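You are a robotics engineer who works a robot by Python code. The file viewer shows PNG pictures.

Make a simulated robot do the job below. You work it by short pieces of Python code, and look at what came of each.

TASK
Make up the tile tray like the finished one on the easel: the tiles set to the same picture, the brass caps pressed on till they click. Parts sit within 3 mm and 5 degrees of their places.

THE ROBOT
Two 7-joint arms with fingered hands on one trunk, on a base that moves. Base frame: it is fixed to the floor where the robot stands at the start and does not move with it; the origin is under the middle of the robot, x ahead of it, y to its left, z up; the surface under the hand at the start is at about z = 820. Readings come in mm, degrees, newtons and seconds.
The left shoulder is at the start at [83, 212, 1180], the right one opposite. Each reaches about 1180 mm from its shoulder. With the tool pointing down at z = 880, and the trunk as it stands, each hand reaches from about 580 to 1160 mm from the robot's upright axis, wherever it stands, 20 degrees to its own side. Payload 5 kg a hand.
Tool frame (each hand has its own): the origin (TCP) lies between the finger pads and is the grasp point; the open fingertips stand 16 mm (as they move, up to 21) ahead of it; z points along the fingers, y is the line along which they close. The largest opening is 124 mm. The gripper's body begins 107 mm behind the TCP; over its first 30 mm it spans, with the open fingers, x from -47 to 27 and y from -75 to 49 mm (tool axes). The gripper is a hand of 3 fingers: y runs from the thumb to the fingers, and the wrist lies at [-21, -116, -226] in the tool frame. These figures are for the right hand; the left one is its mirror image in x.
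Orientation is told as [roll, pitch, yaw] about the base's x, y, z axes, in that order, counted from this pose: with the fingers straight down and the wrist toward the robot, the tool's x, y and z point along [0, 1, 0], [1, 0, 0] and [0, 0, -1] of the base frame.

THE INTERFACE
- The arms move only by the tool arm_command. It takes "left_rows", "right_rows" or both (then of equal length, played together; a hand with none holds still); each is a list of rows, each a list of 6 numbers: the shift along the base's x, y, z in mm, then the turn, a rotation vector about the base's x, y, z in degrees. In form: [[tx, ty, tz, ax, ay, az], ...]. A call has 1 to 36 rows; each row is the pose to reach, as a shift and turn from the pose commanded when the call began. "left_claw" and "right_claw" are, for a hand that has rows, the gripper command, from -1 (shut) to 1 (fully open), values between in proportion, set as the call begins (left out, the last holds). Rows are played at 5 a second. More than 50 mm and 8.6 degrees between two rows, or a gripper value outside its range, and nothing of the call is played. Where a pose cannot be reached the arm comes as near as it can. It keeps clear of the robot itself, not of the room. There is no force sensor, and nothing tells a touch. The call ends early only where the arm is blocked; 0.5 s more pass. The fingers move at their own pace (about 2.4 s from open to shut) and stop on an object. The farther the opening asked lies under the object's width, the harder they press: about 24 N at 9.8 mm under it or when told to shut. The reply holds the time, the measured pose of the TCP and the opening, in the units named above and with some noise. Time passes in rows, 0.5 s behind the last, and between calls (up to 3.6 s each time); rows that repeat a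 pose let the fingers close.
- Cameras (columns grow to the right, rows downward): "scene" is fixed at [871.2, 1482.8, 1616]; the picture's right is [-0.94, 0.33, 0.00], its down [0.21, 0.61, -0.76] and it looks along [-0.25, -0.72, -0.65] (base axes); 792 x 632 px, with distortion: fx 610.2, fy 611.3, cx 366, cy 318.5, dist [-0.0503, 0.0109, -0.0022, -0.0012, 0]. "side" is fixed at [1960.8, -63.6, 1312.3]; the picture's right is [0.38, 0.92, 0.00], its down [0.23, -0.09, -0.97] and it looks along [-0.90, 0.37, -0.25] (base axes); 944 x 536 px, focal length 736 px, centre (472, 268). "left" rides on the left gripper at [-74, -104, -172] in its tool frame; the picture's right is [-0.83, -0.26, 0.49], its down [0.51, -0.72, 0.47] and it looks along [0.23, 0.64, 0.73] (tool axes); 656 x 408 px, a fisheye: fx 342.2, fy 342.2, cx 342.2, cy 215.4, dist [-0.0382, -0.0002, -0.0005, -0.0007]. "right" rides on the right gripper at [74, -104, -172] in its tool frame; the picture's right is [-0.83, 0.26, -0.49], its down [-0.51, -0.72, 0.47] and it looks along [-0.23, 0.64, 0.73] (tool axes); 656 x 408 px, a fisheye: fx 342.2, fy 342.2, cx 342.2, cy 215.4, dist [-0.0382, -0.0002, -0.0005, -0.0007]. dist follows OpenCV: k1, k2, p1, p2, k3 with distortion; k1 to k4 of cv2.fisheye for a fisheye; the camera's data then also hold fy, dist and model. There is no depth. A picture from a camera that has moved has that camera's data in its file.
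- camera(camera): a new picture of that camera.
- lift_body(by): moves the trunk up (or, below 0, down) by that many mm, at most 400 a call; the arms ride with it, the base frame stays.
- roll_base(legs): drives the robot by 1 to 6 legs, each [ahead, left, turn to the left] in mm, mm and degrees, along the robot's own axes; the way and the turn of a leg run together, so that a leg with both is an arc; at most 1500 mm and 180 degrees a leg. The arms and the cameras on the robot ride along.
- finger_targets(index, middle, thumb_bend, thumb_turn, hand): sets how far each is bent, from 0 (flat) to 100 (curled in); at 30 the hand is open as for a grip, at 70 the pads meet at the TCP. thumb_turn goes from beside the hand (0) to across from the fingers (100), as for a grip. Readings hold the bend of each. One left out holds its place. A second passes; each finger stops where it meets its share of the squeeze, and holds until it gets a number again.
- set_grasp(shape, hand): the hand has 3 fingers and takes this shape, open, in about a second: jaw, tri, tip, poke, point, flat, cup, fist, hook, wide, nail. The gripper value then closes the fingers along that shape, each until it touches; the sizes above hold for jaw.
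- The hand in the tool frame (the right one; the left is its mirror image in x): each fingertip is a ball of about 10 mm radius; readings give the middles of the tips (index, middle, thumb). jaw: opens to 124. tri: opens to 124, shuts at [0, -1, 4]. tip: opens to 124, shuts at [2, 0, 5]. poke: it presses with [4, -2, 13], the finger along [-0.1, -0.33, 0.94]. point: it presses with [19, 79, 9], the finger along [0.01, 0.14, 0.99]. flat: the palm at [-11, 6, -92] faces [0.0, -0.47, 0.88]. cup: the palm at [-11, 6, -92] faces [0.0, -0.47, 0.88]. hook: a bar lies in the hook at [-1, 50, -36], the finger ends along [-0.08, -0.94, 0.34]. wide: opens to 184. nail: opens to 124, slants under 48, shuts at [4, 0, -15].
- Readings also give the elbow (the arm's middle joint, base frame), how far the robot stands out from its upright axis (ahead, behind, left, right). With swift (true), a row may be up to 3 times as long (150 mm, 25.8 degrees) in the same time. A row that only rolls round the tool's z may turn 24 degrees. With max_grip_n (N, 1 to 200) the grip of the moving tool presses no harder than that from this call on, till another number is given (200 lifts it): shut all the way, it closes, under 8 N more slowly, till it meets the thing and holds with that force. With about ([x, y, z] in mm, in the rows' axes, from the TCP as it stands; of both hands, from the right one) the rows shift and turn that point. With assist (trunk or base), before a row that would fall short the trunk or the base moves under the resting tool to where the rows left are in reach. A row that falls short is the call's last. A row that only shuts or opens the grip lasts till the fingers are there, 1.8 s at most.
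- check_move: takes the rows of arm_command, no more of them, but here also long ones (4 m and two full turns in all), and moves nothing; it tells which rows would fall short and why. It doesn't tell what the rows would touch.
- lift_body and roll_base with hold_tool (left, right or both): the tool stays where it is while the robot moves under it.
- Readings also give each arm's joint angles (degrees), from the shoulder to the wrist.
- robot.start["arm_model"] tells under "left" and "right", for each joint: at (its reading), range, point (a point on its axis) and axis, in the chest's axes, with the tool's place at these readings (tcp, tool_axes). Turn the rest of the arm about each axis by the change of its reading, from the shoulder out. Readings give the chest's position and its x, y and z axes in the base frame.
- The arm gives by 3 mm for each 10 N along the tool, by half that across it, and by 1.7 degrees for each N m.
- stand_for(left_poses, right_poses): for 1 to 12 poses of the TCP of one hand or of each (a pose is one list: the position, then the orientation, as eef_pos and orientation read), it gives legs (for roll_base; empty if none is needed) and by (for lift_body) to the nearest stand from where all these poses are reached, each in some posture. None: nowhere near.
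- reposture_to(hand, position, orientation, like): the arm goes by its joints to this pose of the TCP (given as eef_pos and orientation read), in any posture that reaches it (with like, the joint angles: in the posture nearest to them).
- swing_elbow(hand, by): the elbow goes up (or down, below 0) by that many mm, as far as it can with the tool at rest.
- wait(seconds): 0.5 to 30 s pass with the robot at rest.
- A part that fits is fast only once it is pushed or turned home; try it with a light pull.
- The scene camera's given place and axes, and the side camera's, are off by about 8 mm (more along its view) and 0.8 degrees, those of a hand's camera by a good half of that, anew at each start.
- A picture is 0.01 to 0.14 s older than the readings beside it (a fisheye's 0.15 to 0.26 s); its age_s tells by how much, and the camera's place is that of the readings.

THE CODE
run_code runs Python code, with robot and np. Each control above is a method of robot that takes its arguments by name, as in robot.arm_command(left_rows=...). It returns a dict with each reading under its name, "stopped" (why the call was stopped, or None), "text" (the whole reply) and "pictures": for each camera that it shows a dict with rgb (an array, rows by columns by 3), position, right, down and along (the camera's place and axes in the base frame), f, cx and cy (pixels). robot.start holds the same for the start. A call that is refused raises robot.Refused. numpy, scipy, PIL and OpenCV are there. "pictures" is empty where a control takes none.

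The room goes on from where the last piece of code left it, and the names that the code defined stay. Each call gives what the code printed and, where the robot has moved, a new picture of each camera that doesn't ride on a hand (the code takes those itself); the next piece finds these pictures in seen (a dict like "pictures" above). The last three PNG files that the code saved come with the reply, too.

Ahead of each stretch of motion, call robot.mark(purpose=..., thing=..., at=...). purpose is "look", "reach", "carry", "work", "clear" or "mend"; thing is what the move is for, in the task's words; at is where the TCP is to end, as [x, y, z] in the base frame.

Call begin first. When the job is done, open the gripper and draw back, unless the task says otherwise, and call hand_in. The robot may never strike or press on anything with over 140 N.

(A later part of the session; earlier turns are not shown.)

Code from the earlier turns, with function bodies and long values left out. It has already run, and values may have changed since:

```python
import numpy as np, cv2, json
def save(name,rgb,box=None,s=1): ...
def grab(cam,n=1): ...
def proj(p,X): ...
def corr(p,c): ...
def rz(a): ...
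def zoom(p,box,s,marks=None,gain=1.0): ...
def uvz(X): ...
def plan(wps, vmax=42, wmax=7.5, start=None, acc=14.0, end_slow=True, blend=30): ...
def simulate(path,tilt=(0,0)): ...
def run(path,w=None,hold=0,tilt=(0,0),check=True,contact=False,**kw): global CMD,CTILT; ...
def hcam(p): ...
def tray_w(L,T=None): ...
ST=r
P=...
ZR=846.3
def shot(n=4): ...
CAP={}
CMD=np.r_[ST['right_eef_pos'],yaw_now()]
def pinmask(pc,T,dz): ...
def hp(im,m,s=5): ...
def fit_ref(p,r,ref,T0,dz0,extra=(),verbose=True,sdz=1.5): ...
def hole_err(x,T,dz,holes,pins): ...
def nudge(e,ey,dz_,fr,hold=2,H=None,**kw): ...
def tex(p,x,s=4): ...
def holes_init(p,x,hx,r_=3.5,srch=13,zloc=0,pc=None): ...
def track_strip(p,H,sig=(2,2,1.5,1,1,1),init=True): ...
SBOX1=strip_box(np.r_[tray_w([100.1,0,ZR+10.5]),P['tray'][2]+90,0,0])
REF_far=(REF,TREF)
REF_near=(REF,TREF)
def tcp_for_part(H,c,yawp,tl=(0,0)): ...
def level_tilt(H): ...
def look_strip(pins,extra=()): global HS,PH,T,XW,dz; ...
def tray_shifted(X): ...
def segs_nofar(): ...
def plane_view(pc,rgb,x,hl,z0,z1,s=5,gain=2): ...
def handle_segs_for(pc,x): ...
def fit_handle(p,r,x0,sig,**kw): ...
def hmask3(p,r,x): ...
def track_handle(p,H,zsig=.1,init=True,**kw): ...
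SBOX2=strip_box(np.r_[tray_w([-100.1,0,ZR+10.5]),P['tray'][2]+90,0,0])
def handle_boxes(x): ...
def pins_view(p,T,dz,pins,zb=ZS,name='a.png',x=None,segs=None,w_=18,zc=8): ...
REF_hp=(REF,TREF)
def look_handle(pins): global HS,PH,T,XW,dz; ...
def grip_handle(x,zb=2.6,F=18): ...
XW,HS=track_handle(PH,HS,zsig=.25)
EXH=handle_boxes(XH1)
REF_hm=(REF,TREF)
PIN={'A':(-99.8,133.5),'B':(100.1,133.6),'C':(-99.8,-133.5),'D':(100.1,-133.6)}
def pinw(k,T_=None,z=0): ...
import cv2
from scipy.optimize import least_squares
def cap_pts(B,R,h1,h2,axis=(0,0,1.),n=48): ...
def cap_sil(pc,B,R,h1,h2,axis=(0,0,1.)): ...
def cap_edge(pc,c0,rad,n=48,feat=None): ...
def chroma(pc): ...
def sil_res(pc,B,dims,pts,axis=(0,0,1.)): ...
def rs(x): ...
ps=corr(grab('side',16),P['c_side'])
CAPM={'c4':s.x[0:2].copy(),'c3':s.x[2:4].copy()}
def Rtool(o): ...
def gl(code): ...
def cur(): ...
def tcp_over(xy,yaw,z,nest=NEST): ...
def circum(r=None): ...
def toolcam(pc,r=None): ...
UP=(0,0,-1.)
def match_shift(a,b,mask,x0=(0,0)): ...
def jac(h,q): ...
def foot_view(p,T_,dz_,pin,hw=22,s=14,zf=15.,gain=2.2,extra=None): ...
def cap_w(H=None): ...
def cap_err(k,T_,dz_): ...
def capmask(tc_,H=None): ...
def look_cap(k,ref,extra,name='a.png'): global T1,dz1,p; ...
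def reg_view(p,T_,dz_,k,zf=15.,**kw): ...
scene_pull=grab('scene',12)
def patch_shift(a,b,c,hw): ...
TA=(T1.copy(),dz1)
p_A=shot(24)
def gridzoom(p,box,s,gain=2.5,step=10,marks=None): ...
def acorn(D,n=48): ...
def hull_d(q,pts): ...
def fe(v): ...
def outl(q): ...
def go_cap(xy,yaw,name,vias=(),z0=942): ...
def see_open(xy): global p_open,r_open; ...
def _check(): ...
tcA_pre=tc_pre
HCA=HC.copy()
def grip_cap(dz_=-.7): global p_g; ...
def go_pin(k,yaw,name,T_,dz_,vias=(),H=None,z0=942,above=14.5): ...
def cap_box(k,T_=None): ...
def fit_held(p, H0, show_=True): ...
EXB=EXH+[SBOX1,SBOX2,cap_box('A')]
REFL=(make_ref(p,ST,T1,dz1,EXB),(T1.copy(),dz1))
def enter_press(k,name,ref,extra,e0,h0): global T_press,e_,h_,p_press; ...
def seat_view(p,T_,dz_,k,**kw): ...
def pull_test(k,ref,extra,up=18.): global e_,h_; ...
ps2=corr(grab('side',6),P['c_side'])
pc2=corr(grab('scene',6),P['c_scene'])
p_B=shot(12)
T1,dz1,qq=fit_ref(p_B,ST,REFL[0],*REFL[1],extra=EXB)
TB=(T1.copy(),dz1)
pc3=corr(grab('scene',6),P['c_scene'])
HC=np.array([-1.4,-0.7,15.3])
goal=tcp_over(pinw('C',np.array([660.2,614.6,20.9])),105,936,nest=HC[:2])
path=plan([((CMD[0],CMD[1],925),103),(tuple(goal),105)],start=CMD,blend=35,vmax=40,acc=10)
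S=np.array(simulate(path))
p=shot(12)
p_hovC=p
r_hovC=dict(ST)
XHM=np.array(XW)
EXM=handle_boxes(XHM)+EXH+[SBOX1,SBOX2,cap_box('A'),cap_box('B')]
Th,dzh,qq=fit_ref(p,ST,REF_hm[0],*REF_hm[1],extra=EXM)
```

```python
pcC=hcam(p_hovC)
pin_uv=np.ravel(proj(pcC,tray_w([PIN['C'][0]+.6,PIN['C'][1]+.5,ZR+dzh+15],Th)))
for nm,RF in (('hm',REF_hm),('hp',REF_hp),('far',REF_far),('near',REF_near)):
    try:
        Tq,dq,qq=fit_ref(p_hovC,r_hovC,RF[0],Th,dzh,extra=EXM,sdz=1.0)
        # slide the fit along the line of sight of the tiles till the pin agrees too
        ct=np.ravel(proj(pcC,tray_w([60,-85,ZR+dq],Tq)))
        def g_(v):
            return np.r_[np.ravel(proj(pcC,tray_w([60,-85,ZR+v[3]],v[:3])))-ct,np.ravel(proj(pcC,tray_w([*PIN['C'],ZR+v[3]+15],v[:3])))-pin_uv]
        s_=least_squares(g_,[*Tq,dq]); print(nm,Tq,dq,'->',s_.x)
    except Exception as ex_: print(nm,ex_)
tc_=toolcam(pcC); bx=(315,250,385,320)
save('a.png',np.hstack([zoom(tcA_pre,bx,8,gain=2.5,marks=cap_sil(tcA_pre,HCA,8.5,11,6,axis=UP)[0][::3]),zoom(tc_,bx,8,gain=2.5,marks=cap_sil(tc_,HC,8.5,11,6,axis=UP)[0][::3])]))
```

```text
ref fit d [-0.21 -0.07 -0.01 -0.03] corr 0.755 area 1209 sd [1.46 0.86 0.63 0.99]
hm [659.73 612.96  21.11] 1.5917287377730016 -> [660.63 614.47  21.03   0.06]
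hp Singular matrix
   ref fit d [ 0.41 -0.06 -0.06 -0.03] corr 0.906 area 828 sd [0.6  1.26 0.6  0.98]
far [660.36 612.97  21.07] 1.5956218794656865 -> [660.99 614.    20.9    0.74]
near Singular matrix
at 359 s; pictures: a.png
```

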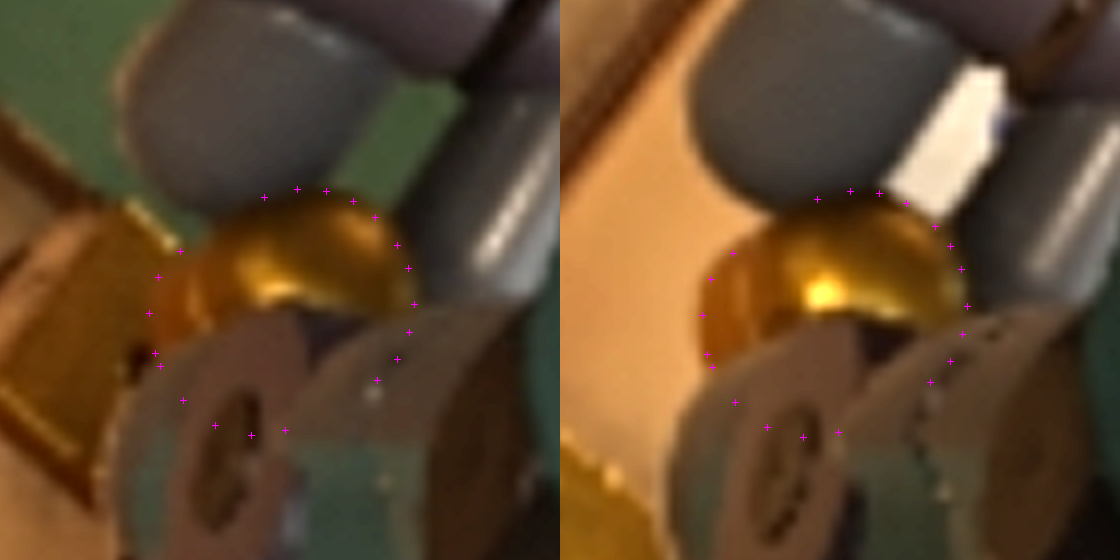

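```python
HC=np.array([-1.25,-0.75,15.3])
def g2(v): return np.ravel(proj(pcC,tray_w([*PIN['C'],ZR+.7+15],[v[0],v[1],20.95])))-pin_uv
Th=np.r_[least_squares(g2,[660.8,614.1]).x,20.95]; dzh=.7; print(Th)
e_,h_=cap_err('C',Th,dzh)
def edge_prof(p,T_,dz_,A,B,n,hw=3.5):
    d=np.arange(-hw,hw+.01,.1); L=np.array(A,float)+(np.array(B,float)-A)*np.linspace(0,1,12)[:,None,None]+np.array([*n,0.])*d[None,:,None]+[0,0,ZR+dz_]
    uv=proj(hcam(p),tray_w(L,T_)).astype(np.float32); pr=cv2.remap(p['rgb'].astype(np.float32),uv[...,0],uv[...,1],cv2.INTER_CUBIC).mean(0)
    return d,np.log(pr+8)
def edge_shift(pa,Ta,pb,Tb,A,B,n):
    d,a_=edge_prof(pa,*Ta,A,B,n,hw=2.0); d2,b_=edge_prof(pb,*Tb,A,B,n,hw=5.0)
    ga=np.gradient(a_,axis=0); gb=np.gradient(b_,axis=0)
    cc=np.array([np.sum(ga*gb[i:i+len(d)])/np.sqrt(np.sum(ga**2)*np.sum(gb[i:i+len(d)]**2)) for i in range(len(d2)-len(d)+1)])
    i=cc.argmax(); return round((i-30)*.1,2),round(cc[i],2)
EDG={'foot end':((-111.7,-140,15),(-111.7,-127,15),(1,0)),'strip out':((-113.5,-118,9.6),(-113.5,-108,9.6),(1,0)),'foot -v':((-110,-145.2,15),(-105,-145.2,15),(0,1)),'strip end':((-112,-145.2,9.6),(-107,-145.2,9.6),(0,1)),'foot +v':((-110.5,-122,15),(-107,-122,15),(0,1))}
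dd=rz(Th[2])@np.r_[-e_,0]; cmd=np.array(CMD[:3])+np.r_[dd[:2]*.7,13.0-h_]
path=plan([((cmd[0],cmd[1],915),105),(tuple(cmd),105)],start=CMD,blend=10,acc=10); print(np.round(path,1))
z_h=CMD[2]; h_h=h_
r=run(path,hold=2,contact=True); print(circum())
def look_C():
    global p,T1,dz1
    p=shot(10)
    h_exp=h_h+CMD[2]-z_h; dz1=cap_w()[2]-ZR-15-h_exp        # height from the commanded descent
    T1=Th.copy()
    for it in range(2):
        sh={k_:edge_shift(p_hovC,(Th,dzh),p,(T1,dz1),*v_) for k_,v_ in EDG.items()}; print('  dz %.1f'%dz1,sh)
        du=np.mean([sh[k_][0] for k_ in ('foot end','strip out') if sh[k_][1]>.6]); dv=np.median([sh[k_][0] for k_ in ('foot -v','strip end','foot +v') if sh[k_][1]>.6])
        T1[:2]+=(rz(T1[2])@[du,dv,0])[:2]
    save('b.png',np.hstack([foot_view(p_hovC,Th,dzh,PIN['C'],hw=26,s=11),foot_view(p,T1,dz1,PIN['C'],hw=26,s=11)]))
    return cap_err('C',T1,dz1)
e_,h_=look_C()
```

```text
[660.85 614.06  20.95]
   >> cap off pin [-1.54  0.22] base above foot 58.5
[[613.3 454.1 931.1 105. ]
 [613.9 454.2 918.  105. ]
 [614.1 454.3 902.3 105. ]
 [614.1 454.3 893.1 105. ]
 [614.1 454.3 890.5 105. ]]
t 360.2 stopped None | right [614.5, 454.4, 891.1] [-0.1, -0.1, 125.7] w 6.6 uv [-101.7  -133.66] q [ 67.1  46.9 -72.8  90.1 104.  -69.6 -74.8] sw -10 clr 195
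   err [0.39 0.13 0.6 ] yaw err -0.17 tips [[9.0, 11.8, 4.2], [-15.8, 8.9, 4.8], [-0.4, -18.4, 4.4]] chest z 1371.1
(array([-2.03, -1.33]), np.float64(17.14968643062902))
  dz 1.5 {'foot end': (np.float64(-0.3), np.float32(0.62)), 'strip out': (np.float64(-0.5), np.float32(0.86)), 'foot -v': (np.float64(-0.4), np.float32(0.8)), 'strip end': (np.float64(0.6), np.float32(0.95)), 'foot +v': (np.float64(-0.2), np.float32(0.95))}
  dz 1.5 {'foot end': (np.float64(0.1), np.float32(0.61)), 'strip out': (np.float64(-0.1), np.float32(0.86)), 'foot -v': (np.float64(-0.2), np.float32(0.82)), 'strip end': (np.float64(0.9), np.float32(0.92)), 'foot +v': (np.float64(0.0), np.float32(0.95))}
   >> cap off pin [1.25 0.79] base above foot 13.0
at 360 s; pictures: scene, side, b.png
```

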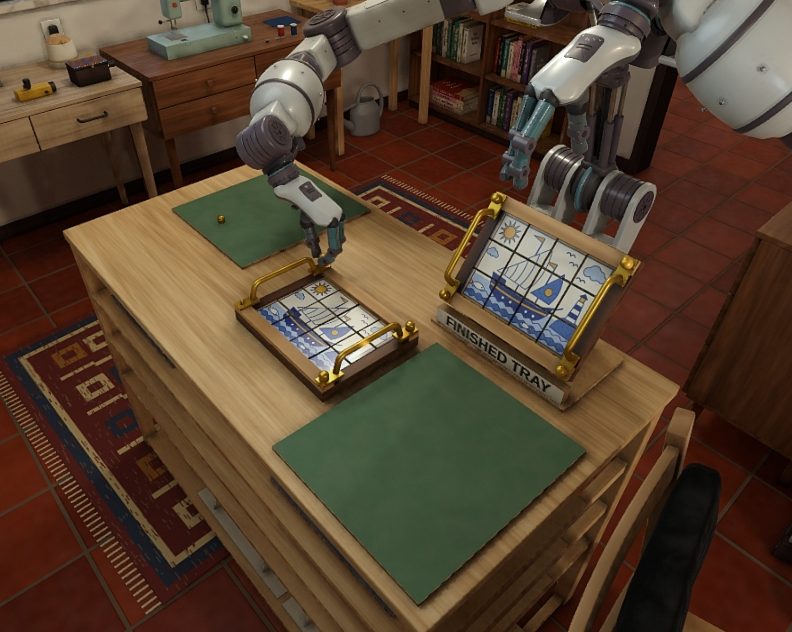

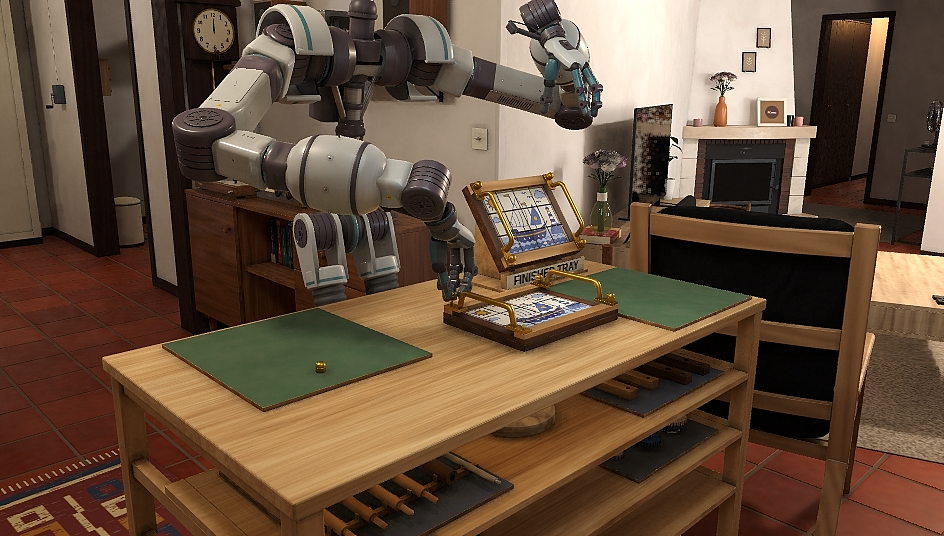

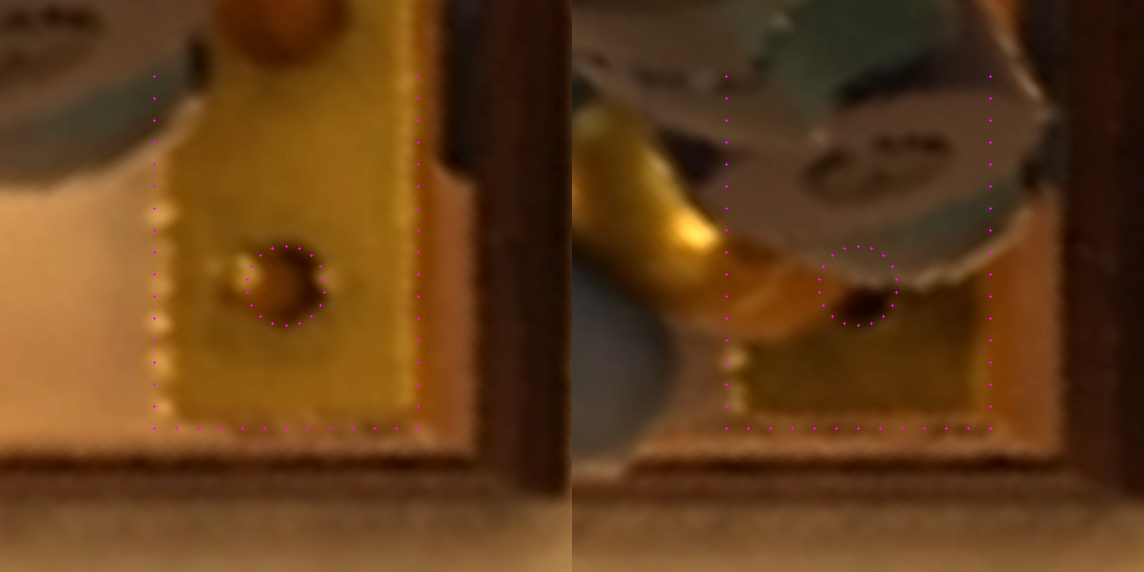

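```python
r=nudge(np.array([.7,.45]),0,-1.0,((.6,.5),(1,1)))
e_,h_=look_C()
```

```text
t 361.1 stopped None | right [611.9, 453.6, 888.9] [-0.1, -0.1, 125.7] w 6.6 uv [-104.41 -133.48] q [ 67.   47.1 -72.8  90.3 103.9 -69.5 -74.8] sw -10 clr 196
   err [-1.72 -0.   -0.6 ] yaw err -0.17 tips [[9.0, 11.8, 4.2], [-15.8, 8.9, 4.8], [-0.4, -18.4, 4.4]] chest z 1371.1
  dz 0.3 {'foot end': (np.float64(-1.2), np.float32(0.47)), 'strip out': (np.float64(-1.5), np.float32(0.89)), 'foot -v': (np.float64(0.2), np.float32(0.61)), 'strip end': (np.float64(1.3), np.float32(0.88)), 'foot +v': (np.float64(0.8), np.float32(0.81))}
  dz 0.3 {'foot end': (np.float64(0.3), np.float32(0.47)), 'strip out': (np.float64(0.0), np.float32(0.87)), 'foot -v': (np.float64(-0.4), np.float32(0.6)), 'strip end': (np.float64(-0.3), np.float32(0.86)), 'foot +v': (np.float64(0.0), np.float32(0.92))}
   >> cap off pin [-0.37  0.12] base above foot 12.0
at 361 s; pictures: scene, side, b.png
```

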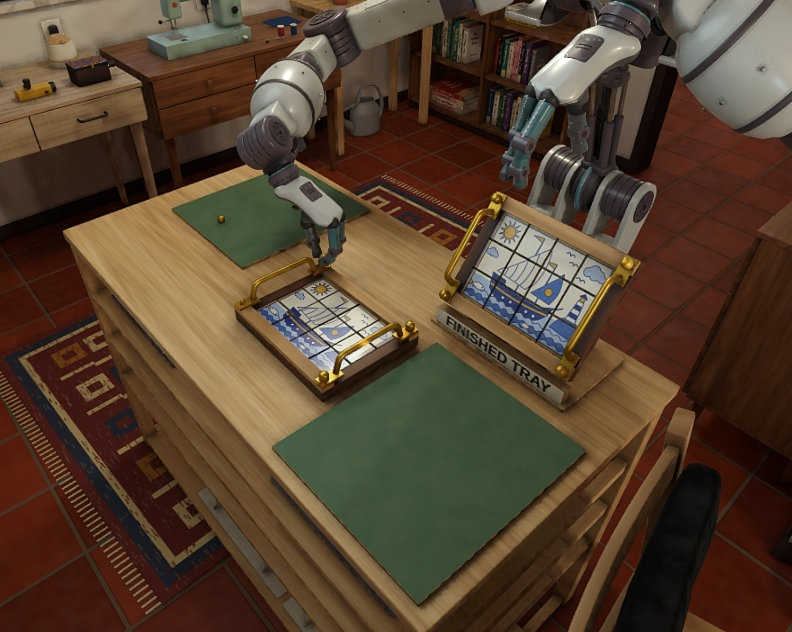

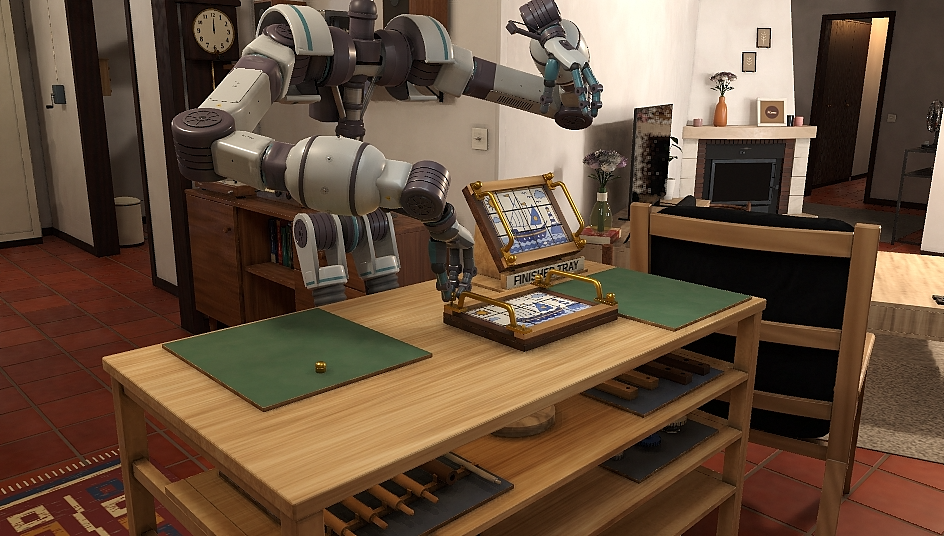

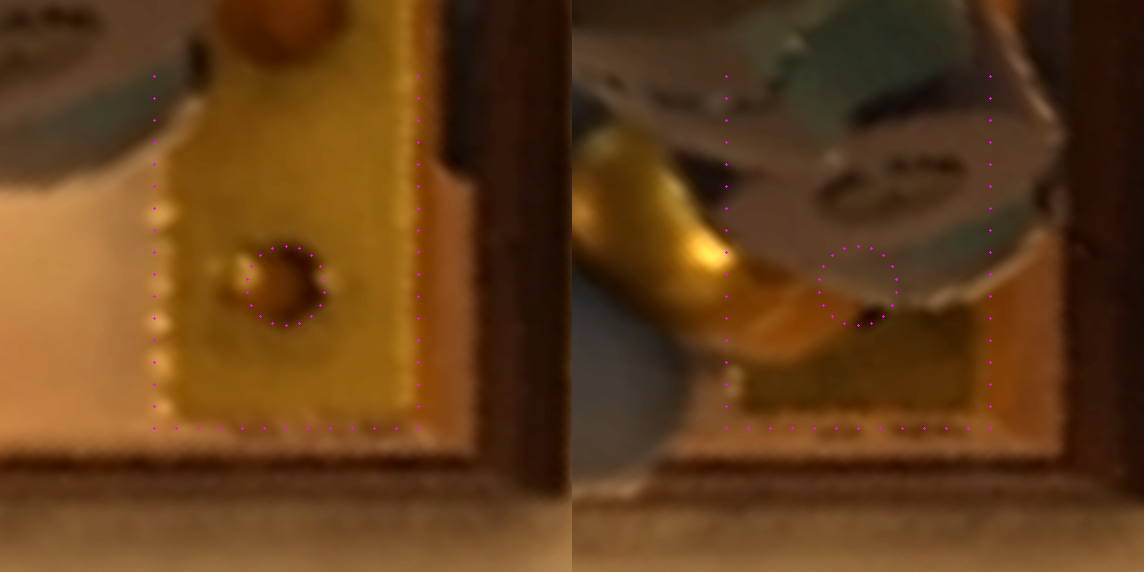

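```python
p_pre=p; tc_pre=toolcam(hcam(p))
r=nudge(np.array([0,0.]),0,-6.7,((1,.2),(1,.55),(1,.85),(1,1)),hold=1)
e_,h_=look_C()
sh,sd=match_shift(tc_pre['rgb'],toolcam(hcam(p))['rgb'],capmask(tc_pre)); print('cap shift',sh,sd)
bx=(305,250,385,330); p_in=p
if np.hypot(*sh[:2])<1.2 and cur()[2]-CMD[2]<2.2:
    robot.mark(purpose='work',thing='brass cap 3',at=[float(CMD[0]),float(CMD[1]),float(CMD[2]-4.5)])
    nudge(np.zeros(2),0,-5-8.3,((0,.15),(0,.35),(0,.55),(0,.72),(0,.88),(0,1)),hold=1,max_grip_n=18)
    p=shot(10); p_press=p; r_press=dict(ST)
    print('cap shift',match_shift(tc_pre['rgb'],toolcam(hcam(p))['rgb'],capmask(tc_pre)),circum())
else: print('NOT pressing')
save('a.png',np.hstack([zoom(q_,bx,5.5,gain=2.2) for q_ in (p_pre,p_in,p)]))
```

```text
t 362.3 stopped None | right [612.1, 454.4, 882.8] [-0.1, -0.1, 125.7] w 7.2 uv [-103.94 -132.8 ] q [ 66.4  46.8 -72.8  89.8 103.7 -69.2 -75.2] sw -10 clr 194
   err [-1.52  0.8   0.  ] yaw err -0.17 tips [[9.0, 11.8, 4.2], [-14.9, 9.5, 5.2], [-0.4, -18.4, 4.4]] chest z 1371.1
  dz 0.9 {'foot end': (np.float64(1.4), np.float32(0.44)), 'strip out': (np.float64(-1.2), np.float32(0.67)), 'foot -v': (np.float64(-0.7), np.float32(0.51)), 'strip end': (np.float64(0.7), np.float32(0.91)), 'foot +v': (np.float64(0.1), np.float32(0.57))}
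  dz 0.9 {'foot end': (np.float64(2.6), np.float32(0.43)), 'strip out': (np.float64(-0.2), np.float32(0.55)), 'foot -v': (np.float64(-1.3), np.float32(0.5)), 'strip end': (np.float64(-1.4), np.float32(0.85)), 'foot +v': (np.float64(3.0), np.float32(0.8))}
numpy/_core/fromnumeric.py:3860: RuntimeWarning: Mean of empty slice.
  return _methods._mean(a, axis=axis, dtype=dtype,
numpy/_core/_methods.py:144: RuntimeWarning: invalid value encountered in scalar divide
  ret = ret.dtype.type(ret / rcount)
   >> cap off pin [nan nan] base above foot nan
cap shift [0.07 0.04 1.04] 2.4815198722180996
t 363.8 stopped None | right [611.6, 453.9, 877.4] [-0.2, -0.4, 125.7] w 5.8 uv [-104.59 -133.09] q [ 65.9  46.5 -72.6  89.1 103.7 -69.1 -76. ] sw -10 clr 196
   err [-2.02  0.3   7.9 ] yaw err -0.17 tips [[8.7, 10.5, 4.5], [-16.4, 6.9, 4.0], [-1.9, -17.3, 3.3]] chest z 1370.8
cap shift (array([ 2.25, -0.55,  1.12]), np.float64(5.068244251995522)) (array([-2.43, -1.18]), np.float64(16.133135103265246))
at 364 s; pictures: scene, side, b.png, a.png
```

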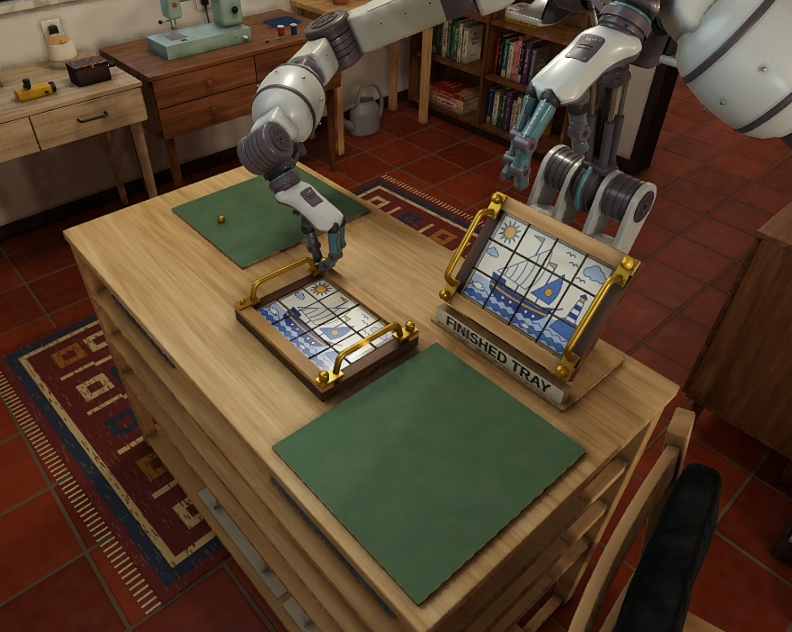

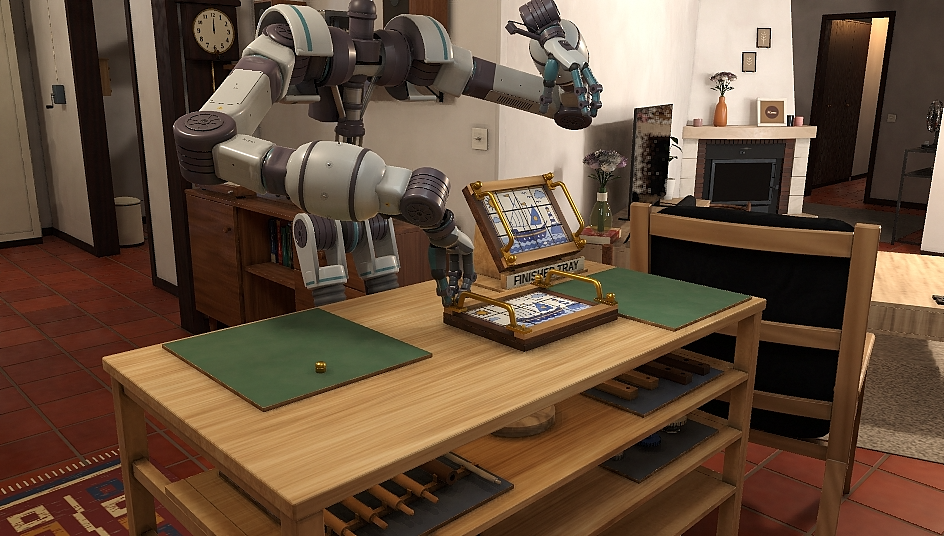

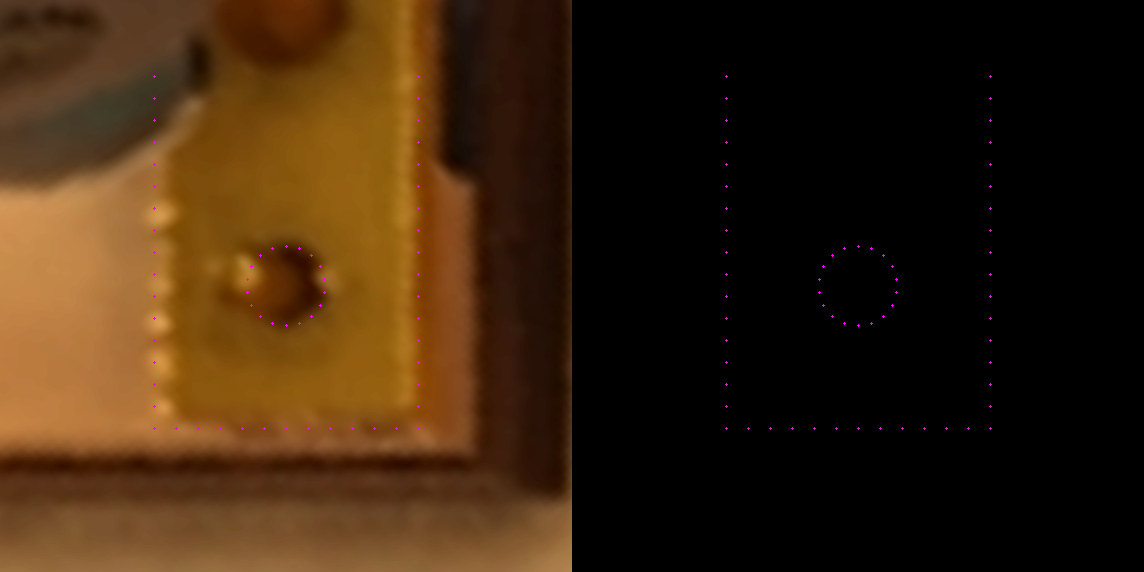

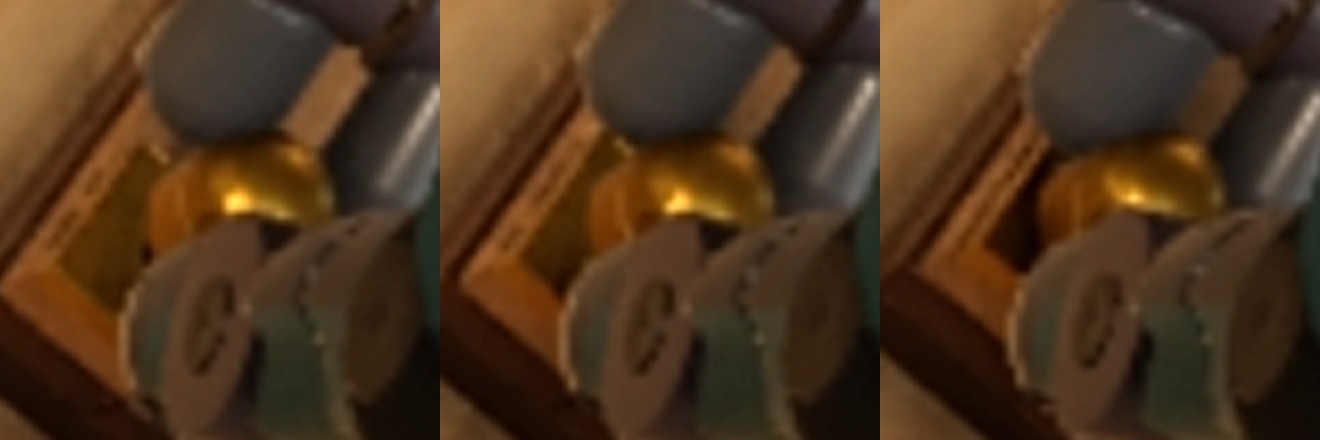

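```python
r=nudge(np.zeros(2),0,18,((1,.18),(1,.4),(1,.55),(1,.67),(1,.78),(1,.89),(1,1)),hold=1,max_grip_n=2.5)
p=shot(10); print(circum())
save('a.png',np.hstack([zoom(q_,bx,8,gain=2.2) for q_ in (p_press,p)]))
```

```text
t 366.2 stopped None | right [612.9, 454.2, 887.9] [-0.1, -0.2, 125.6] w 5.3 uv [-103.27 -133.27] q [ 66.4  46.9 -72.2  90.1 103.6 -69.7 -74.9] sw -10 clr 197
   err [-0.72  0.6   0.4 ] yaw err -0.27 tips [[8.1, 8.7, 4.9], [-15.3, 8.6, 3.6], [0.2, -14.1, 2.8]] chest z 1370.9
(array([-3.56, -0.03]), np.float64(14.56686692424542))
at 366 s; pictures: scene, side, a.png
```

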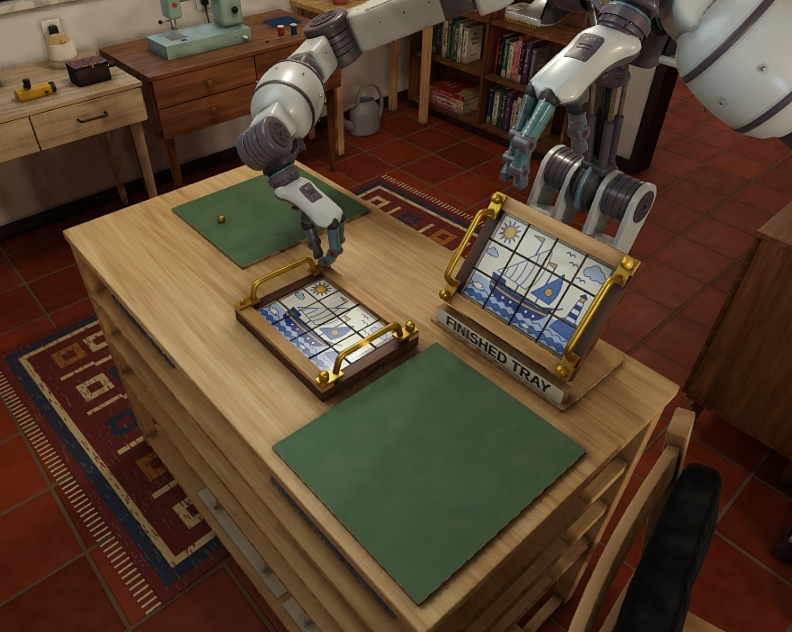

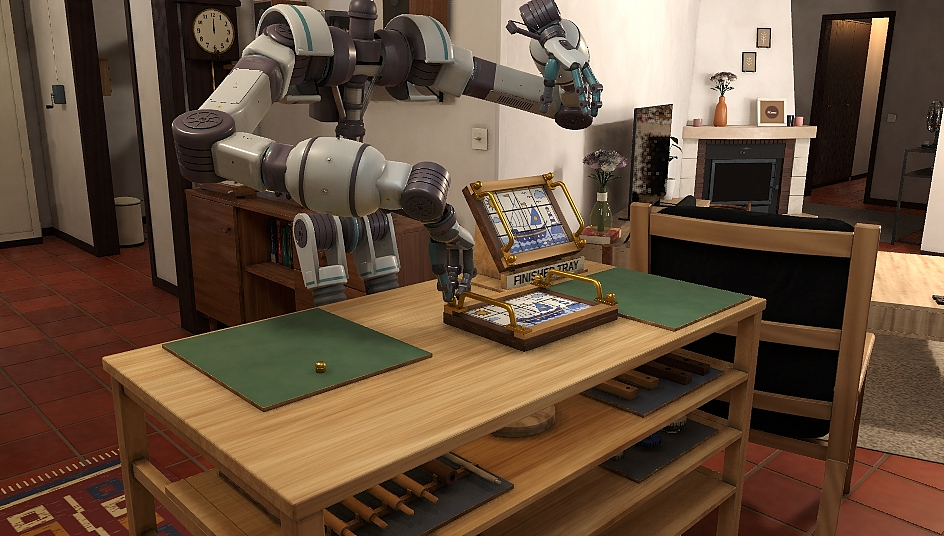

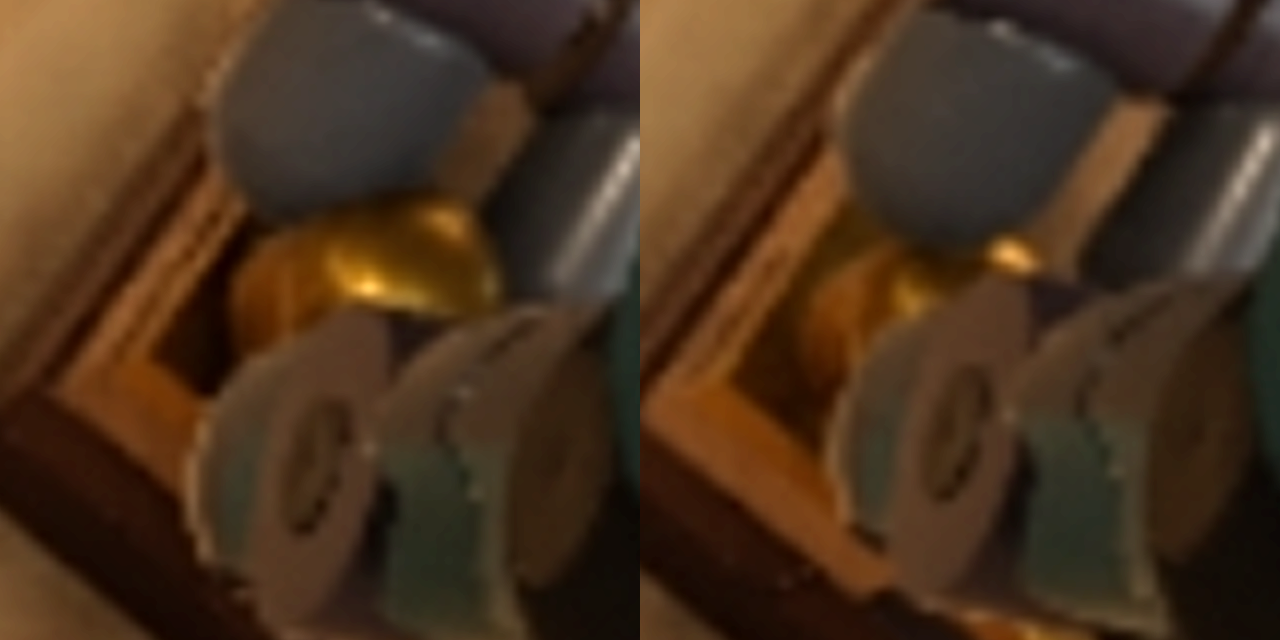

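```python
robot.mark(purpose='clear',thing='brass cap 3',at=[float(CMD[0]),float(CMD[1]),935.])
r=run(np.array([CMD+[0,0,a_,0] for a_ in (1,3,4.5,5)]),w=32,contact=True,check=False,max_grip_n=8)
p_C=shot(12); r_C=dict(ST)
T1=Th.copy(); dz1=.8
for it in range(2):
    sh={k_:edge_shift(p_hovC,(Th,dzh),p_C,(T1,dz1),*v_) for k_,v_ in EDG.items()}; print(sh)
    du=sh['strip out'][0]; dv=np.median([sh[k_][0] for k_ in ('foot -v','strip end')])
    T1[:2]+=(rz(T1[2])@[du,dv,0])[:2]
TC=(T1.copy(),dz1)
save('b.png',np.hstack([seat_view(p_A,*TA,'A',hw=26,s=11,gain=2.5),seat_view(p_C,*TC,'C',hw=26,s=11,gain=2.5)]))
path=go_cap(CAPM['c1'],80,'brass cap 4',vias=[],z0=935)
r=run(path,hold=2)
Ho=see_open(CAPM['c1'])
```

```text
t 368.3 stopped None | right [612.4, 455.4, 892.5] [-0.1, -0.1, 125.7] w 33.5 uv [-103.31 -131.97] q [ 66.6  47.1 -72.   90.6 103.6 -69.9 -74.4] sw -10 clr 197
   err [-1.22  1.8   0.  ] yaw err -0.17 tips [[8.9, 25.1, 4.5], [-14.9, 26.4, 5.3], [-0.7, -27.0, 2.9]] chest z 1370.8
{'foot end': (np.float64(1.4), np.float32(0.46)), 'strip out': (np.float64(-0.6), np.float32(0.95)), 'foot -v': (np.float64(2.6), np.float32(0.64)), 'strip end': (np.float64(3.0), np.float32(0.79)), 'foot +v': (np.float64(3.0), np.float32(0.71))}
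{'foot end': (np.float64(0.3), np.float32(0.48)), 'strip out': (np.float64(-0.1), np.float32(0.96)), 'foot -v': (np.float64(-0.2), np.float32(0.6)), 'strip end': (np.float64(0.3), np.float32(0.8)), 'foot +v': (np.float64(0.7), np.float32(0.98))}
sim rows 15 min-norm: clr 199 mar 40 sw -11..-4 end -4 err 0.0001 | fixed swivel: clr 199 mar 37
[[-103.0, -134.0, 900.0, 105.0, 199.0, 44.0], [-103.0, -135.0, 919.0, 105.0, 204.0, 43.0], [-99.0, -158.0, 933.0, 103.0, 230.0, 43.0], [-93.0, -196.0, 930.0, 101.0, 266.0, 43.0], [-87.0, -234.0, 926.0, 98.0, 302.0, 43.0], [-81.0, -271.0, 923.0, 95.0, 339.0, 43.0], [-74.0, -309.0, 920.0, 92.0, 376.0, 43.0], [-68.0, -347.0, 917.0, 90.0, 414.0, 42.0], [-62.0, -385.0, 913.0, 87.0, 451.0, 42.0], [-56.0, -423.0, 910.0, 84.0, 489.0, 41.0], [-50.0, -461.0, 907.0, 81.0, 489.0, 40.0], [-47.0, -481.0, 885.0, 80.0, 487.0, 40.0], [-47.0, -481.0, 862.0, 80.0, 484.0, 41.0], [-47.0, -481.0, 849.0, 80.0, 483.0, 41.0], [-47.0, -481.0, 845.0, 80.0, 483.0, 41.0]]
t 371.7 stopped None | right [788.8, 147.4, 845.3] [0.1, -0.1, 100.7] w 33.5 uv [ -48.19 -482.61] q [ 63.4  55.  -65.7  55.4 115.7 -73.6 -95.5] sw -3 clr 483
   err [-0.92 -2.17  0.5 ] yaw err -0.17 tips [[8.9, 25.1, 4.5], [-14.9, 26.4, 5.3], [-0.7, -27.0, 2.9]] chest z 1371.4
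   expected in tool [-3.54  1.94 15.6 ]
   seen in tool [-2.36  1.31  9.19] sd 0.48
at 372 s; pictures: scene, side, b.png, a.png
```

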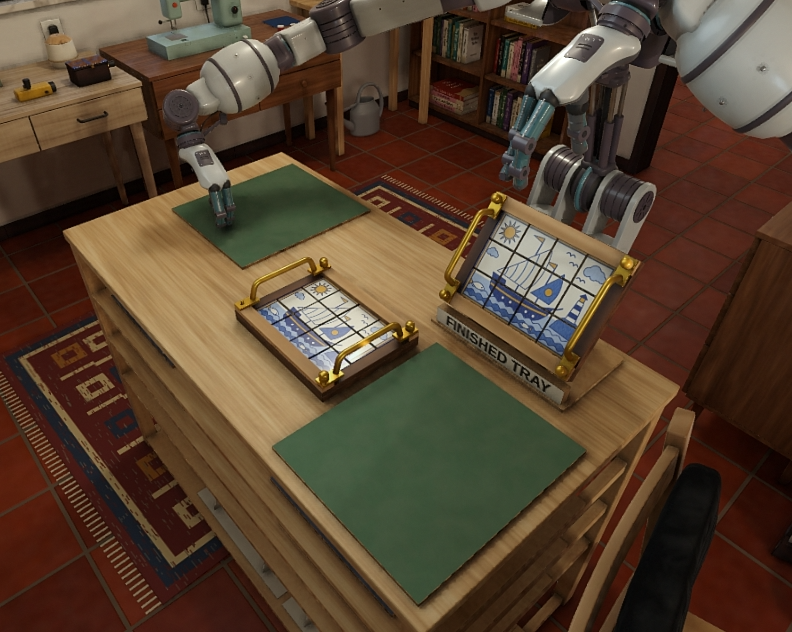

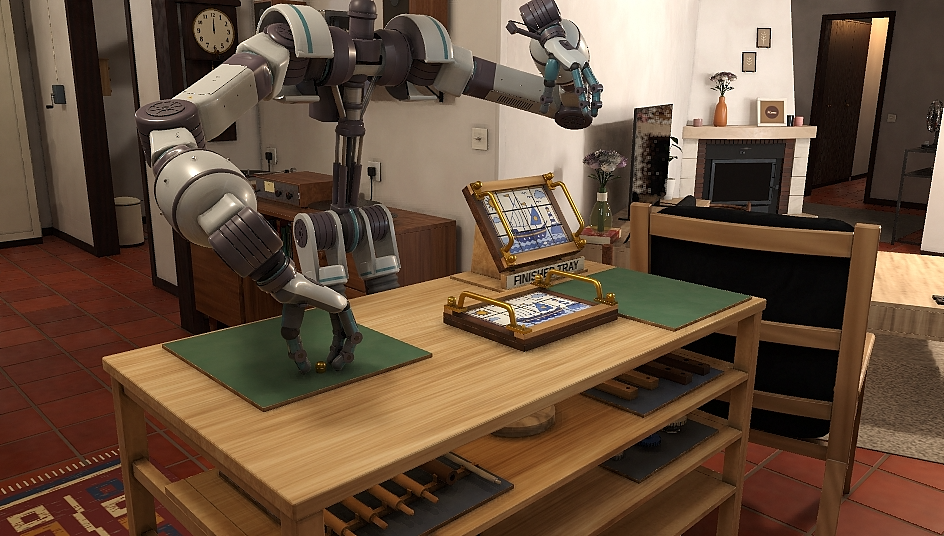

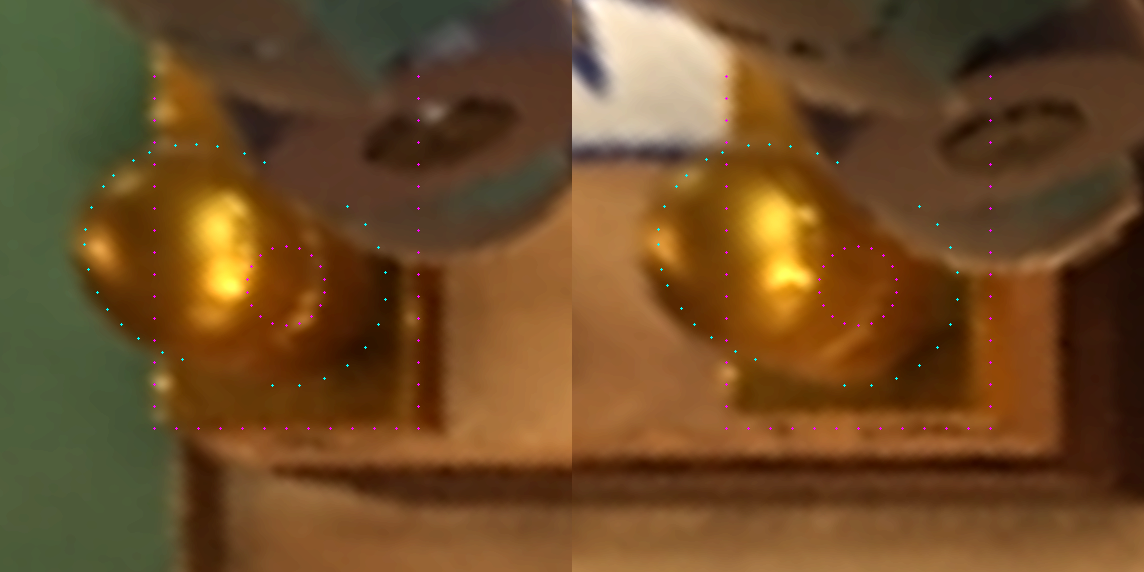

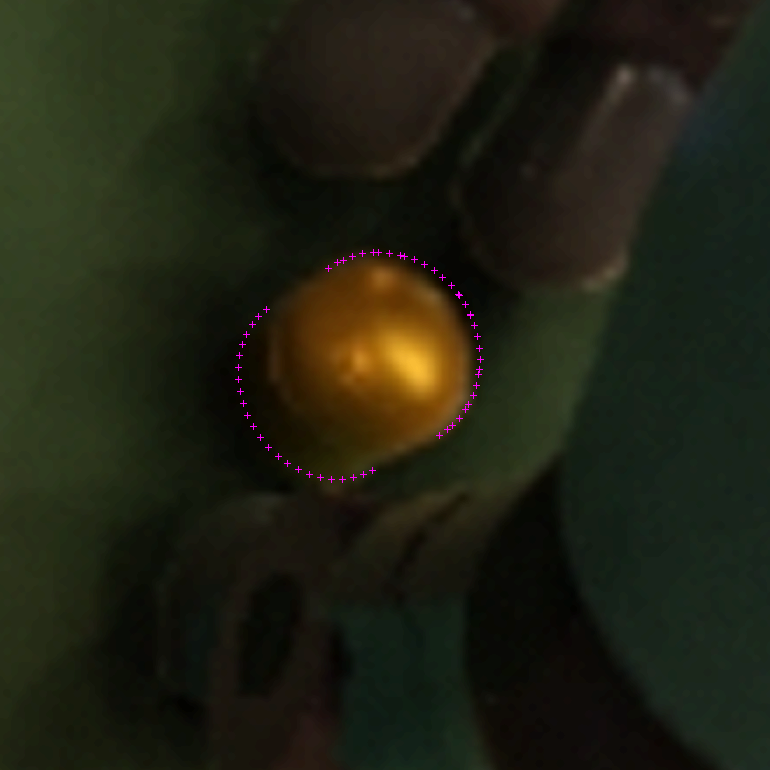

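```python
grip_cap(-.7)
c_,rad=circum(); assert 15.5<rad<19.5 and np.hypot(*(c_-[-2,-.7]))<2.5
HC=np.array([-2.2,-0.3,15.0])
path=go_pin('D',78,'brass cap 4',np.array([660.9,614.2,20.92]),1.0,vias=[],z0=932,above=14.0)
r=run(path,hold=2); print(circum())
p=shot(10)
EXD=EXM+[cap_box('C')]
T1,dz1,qq=fit_ref(p,ST,REF_hm[0],*REF_hm[1],extra=EXD)
e_,h_=cap_err('D',T1,dz1)
save('b.png',foot_view(p,T1,dz1,PIN['D'],hw=40,s=10))
tc_=toolcam(hcam(p)); bx=(315,250,385,320)
save('a.png',np.hstack([zoom(tcA_pre,bx,8,gain=2.5,marks=cap_sil(tcA_pre,HCA,8.5,11,6,axis=UP)[0][::3]),zoom(tc_,bx,8,gain=2.5,marks=cap_sil(tc_,HC,8.5,11,6,axis=UP)[0][::3])]))
```

```text
t 373.0 stopped None | right [788.9, 147.3, 844.8] [0.1, 0.0, 100.7] w 7.1 uv [ -48.14 -482.74] q [ 63.5  55.  -65.7  55.3 115.6 -73.6 -95.4] sw -3 clr 484
   err [-0.82 -2.27  0.7 ] yaw err -0.17 tips [[8.9, 13.0, 5.2], [-15.7, 9.0, 5.7], [1.4, -18.6, 3.7]] chest z 1371.4
   (array([-1.41, -1.24]), np.float64(17.582650383729185))
   vs first grip px [ 1.07 -1.73  1.05] sd 7.4 mm [-0.37  1.5 ]
sim rows 17 min-norm: clr 336 mar 40 sw -14..-3 end -14 err 0.0001 | fixed swivel: clr 336 mar 40
[[-47.0, -481.0, 850.0, 80.0, 484.0, 41.0], [-47.0, -481.0, 865.0, 80.0, 486.0, 41.0], [-47.0, -481.0, 889.0, 80.0, 488.0, 40.0], [-40.0, -466.0, 915.0, 80.0, 489.0, 40.0], [-26.0, -431.0, 917.0, 80.0, 487.0, 41.0], [-12.0, -396.0, 919.0, 80.0, 481.0, 43.0], [3.0, -362.0, 921.0, 79.0, 455.0, 44.0], [17.0, -327.0, 923.0, 79.0, 431.0, 45.0], [31.0, -292.0, 924.0, 79.0, 409.0, 46.0], [46.0, -257.0, 926.0, 79.0, 389.0, 47.0], [60.0, -222.0, 928.0, 79.0, 372.0, 48.0], [75.0, -187.0, 929.0, 78.0, 357.0, 49.0], [87.0, -157.0, 931.0, 78.0, 346.0, 50.0], [96.0, -136.0, 923.0, 78.0, 339.0, 50.0], [97.0, -134.0, 905.0, 78.0, 337.0, 51.0], [97.0, -134.0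, 894.0, 78.0, 336.0, 52.0], [97.0, -134.0, 891.0, 78.0, 336.0, 52.0]]
t 377.0 stopped None | right [801.7, 525.5, 889.4] [0.2, -0.1, 98.8] w 6.7 uv [  98.55 -133.91] q [ 73.4  30.9 -70.7  57.3 102.4 -63.8 -66.3] sw -15 clr 337
   err [ 1.81  0.39 -1.9 ] yaw err -0.07 tips [[9.4, 11.7, 4.9], [-16.6, 9.2, 4.9], [-0.3, -17.1, 3.6]] chest z 1371.3
(array([-2.57, -0.3 ]), np.float64(16.948883513868598))
   ref fit d [-0.42  0.2  -0.08 -1.32] corr 0.931 area 18718 sd [0.09 0.14 0.04 0.13]
   >> cap off pin [1.4  0.76] base above foot 12.7
at 377 s; pictures: scene, side, b.png, a.png
```

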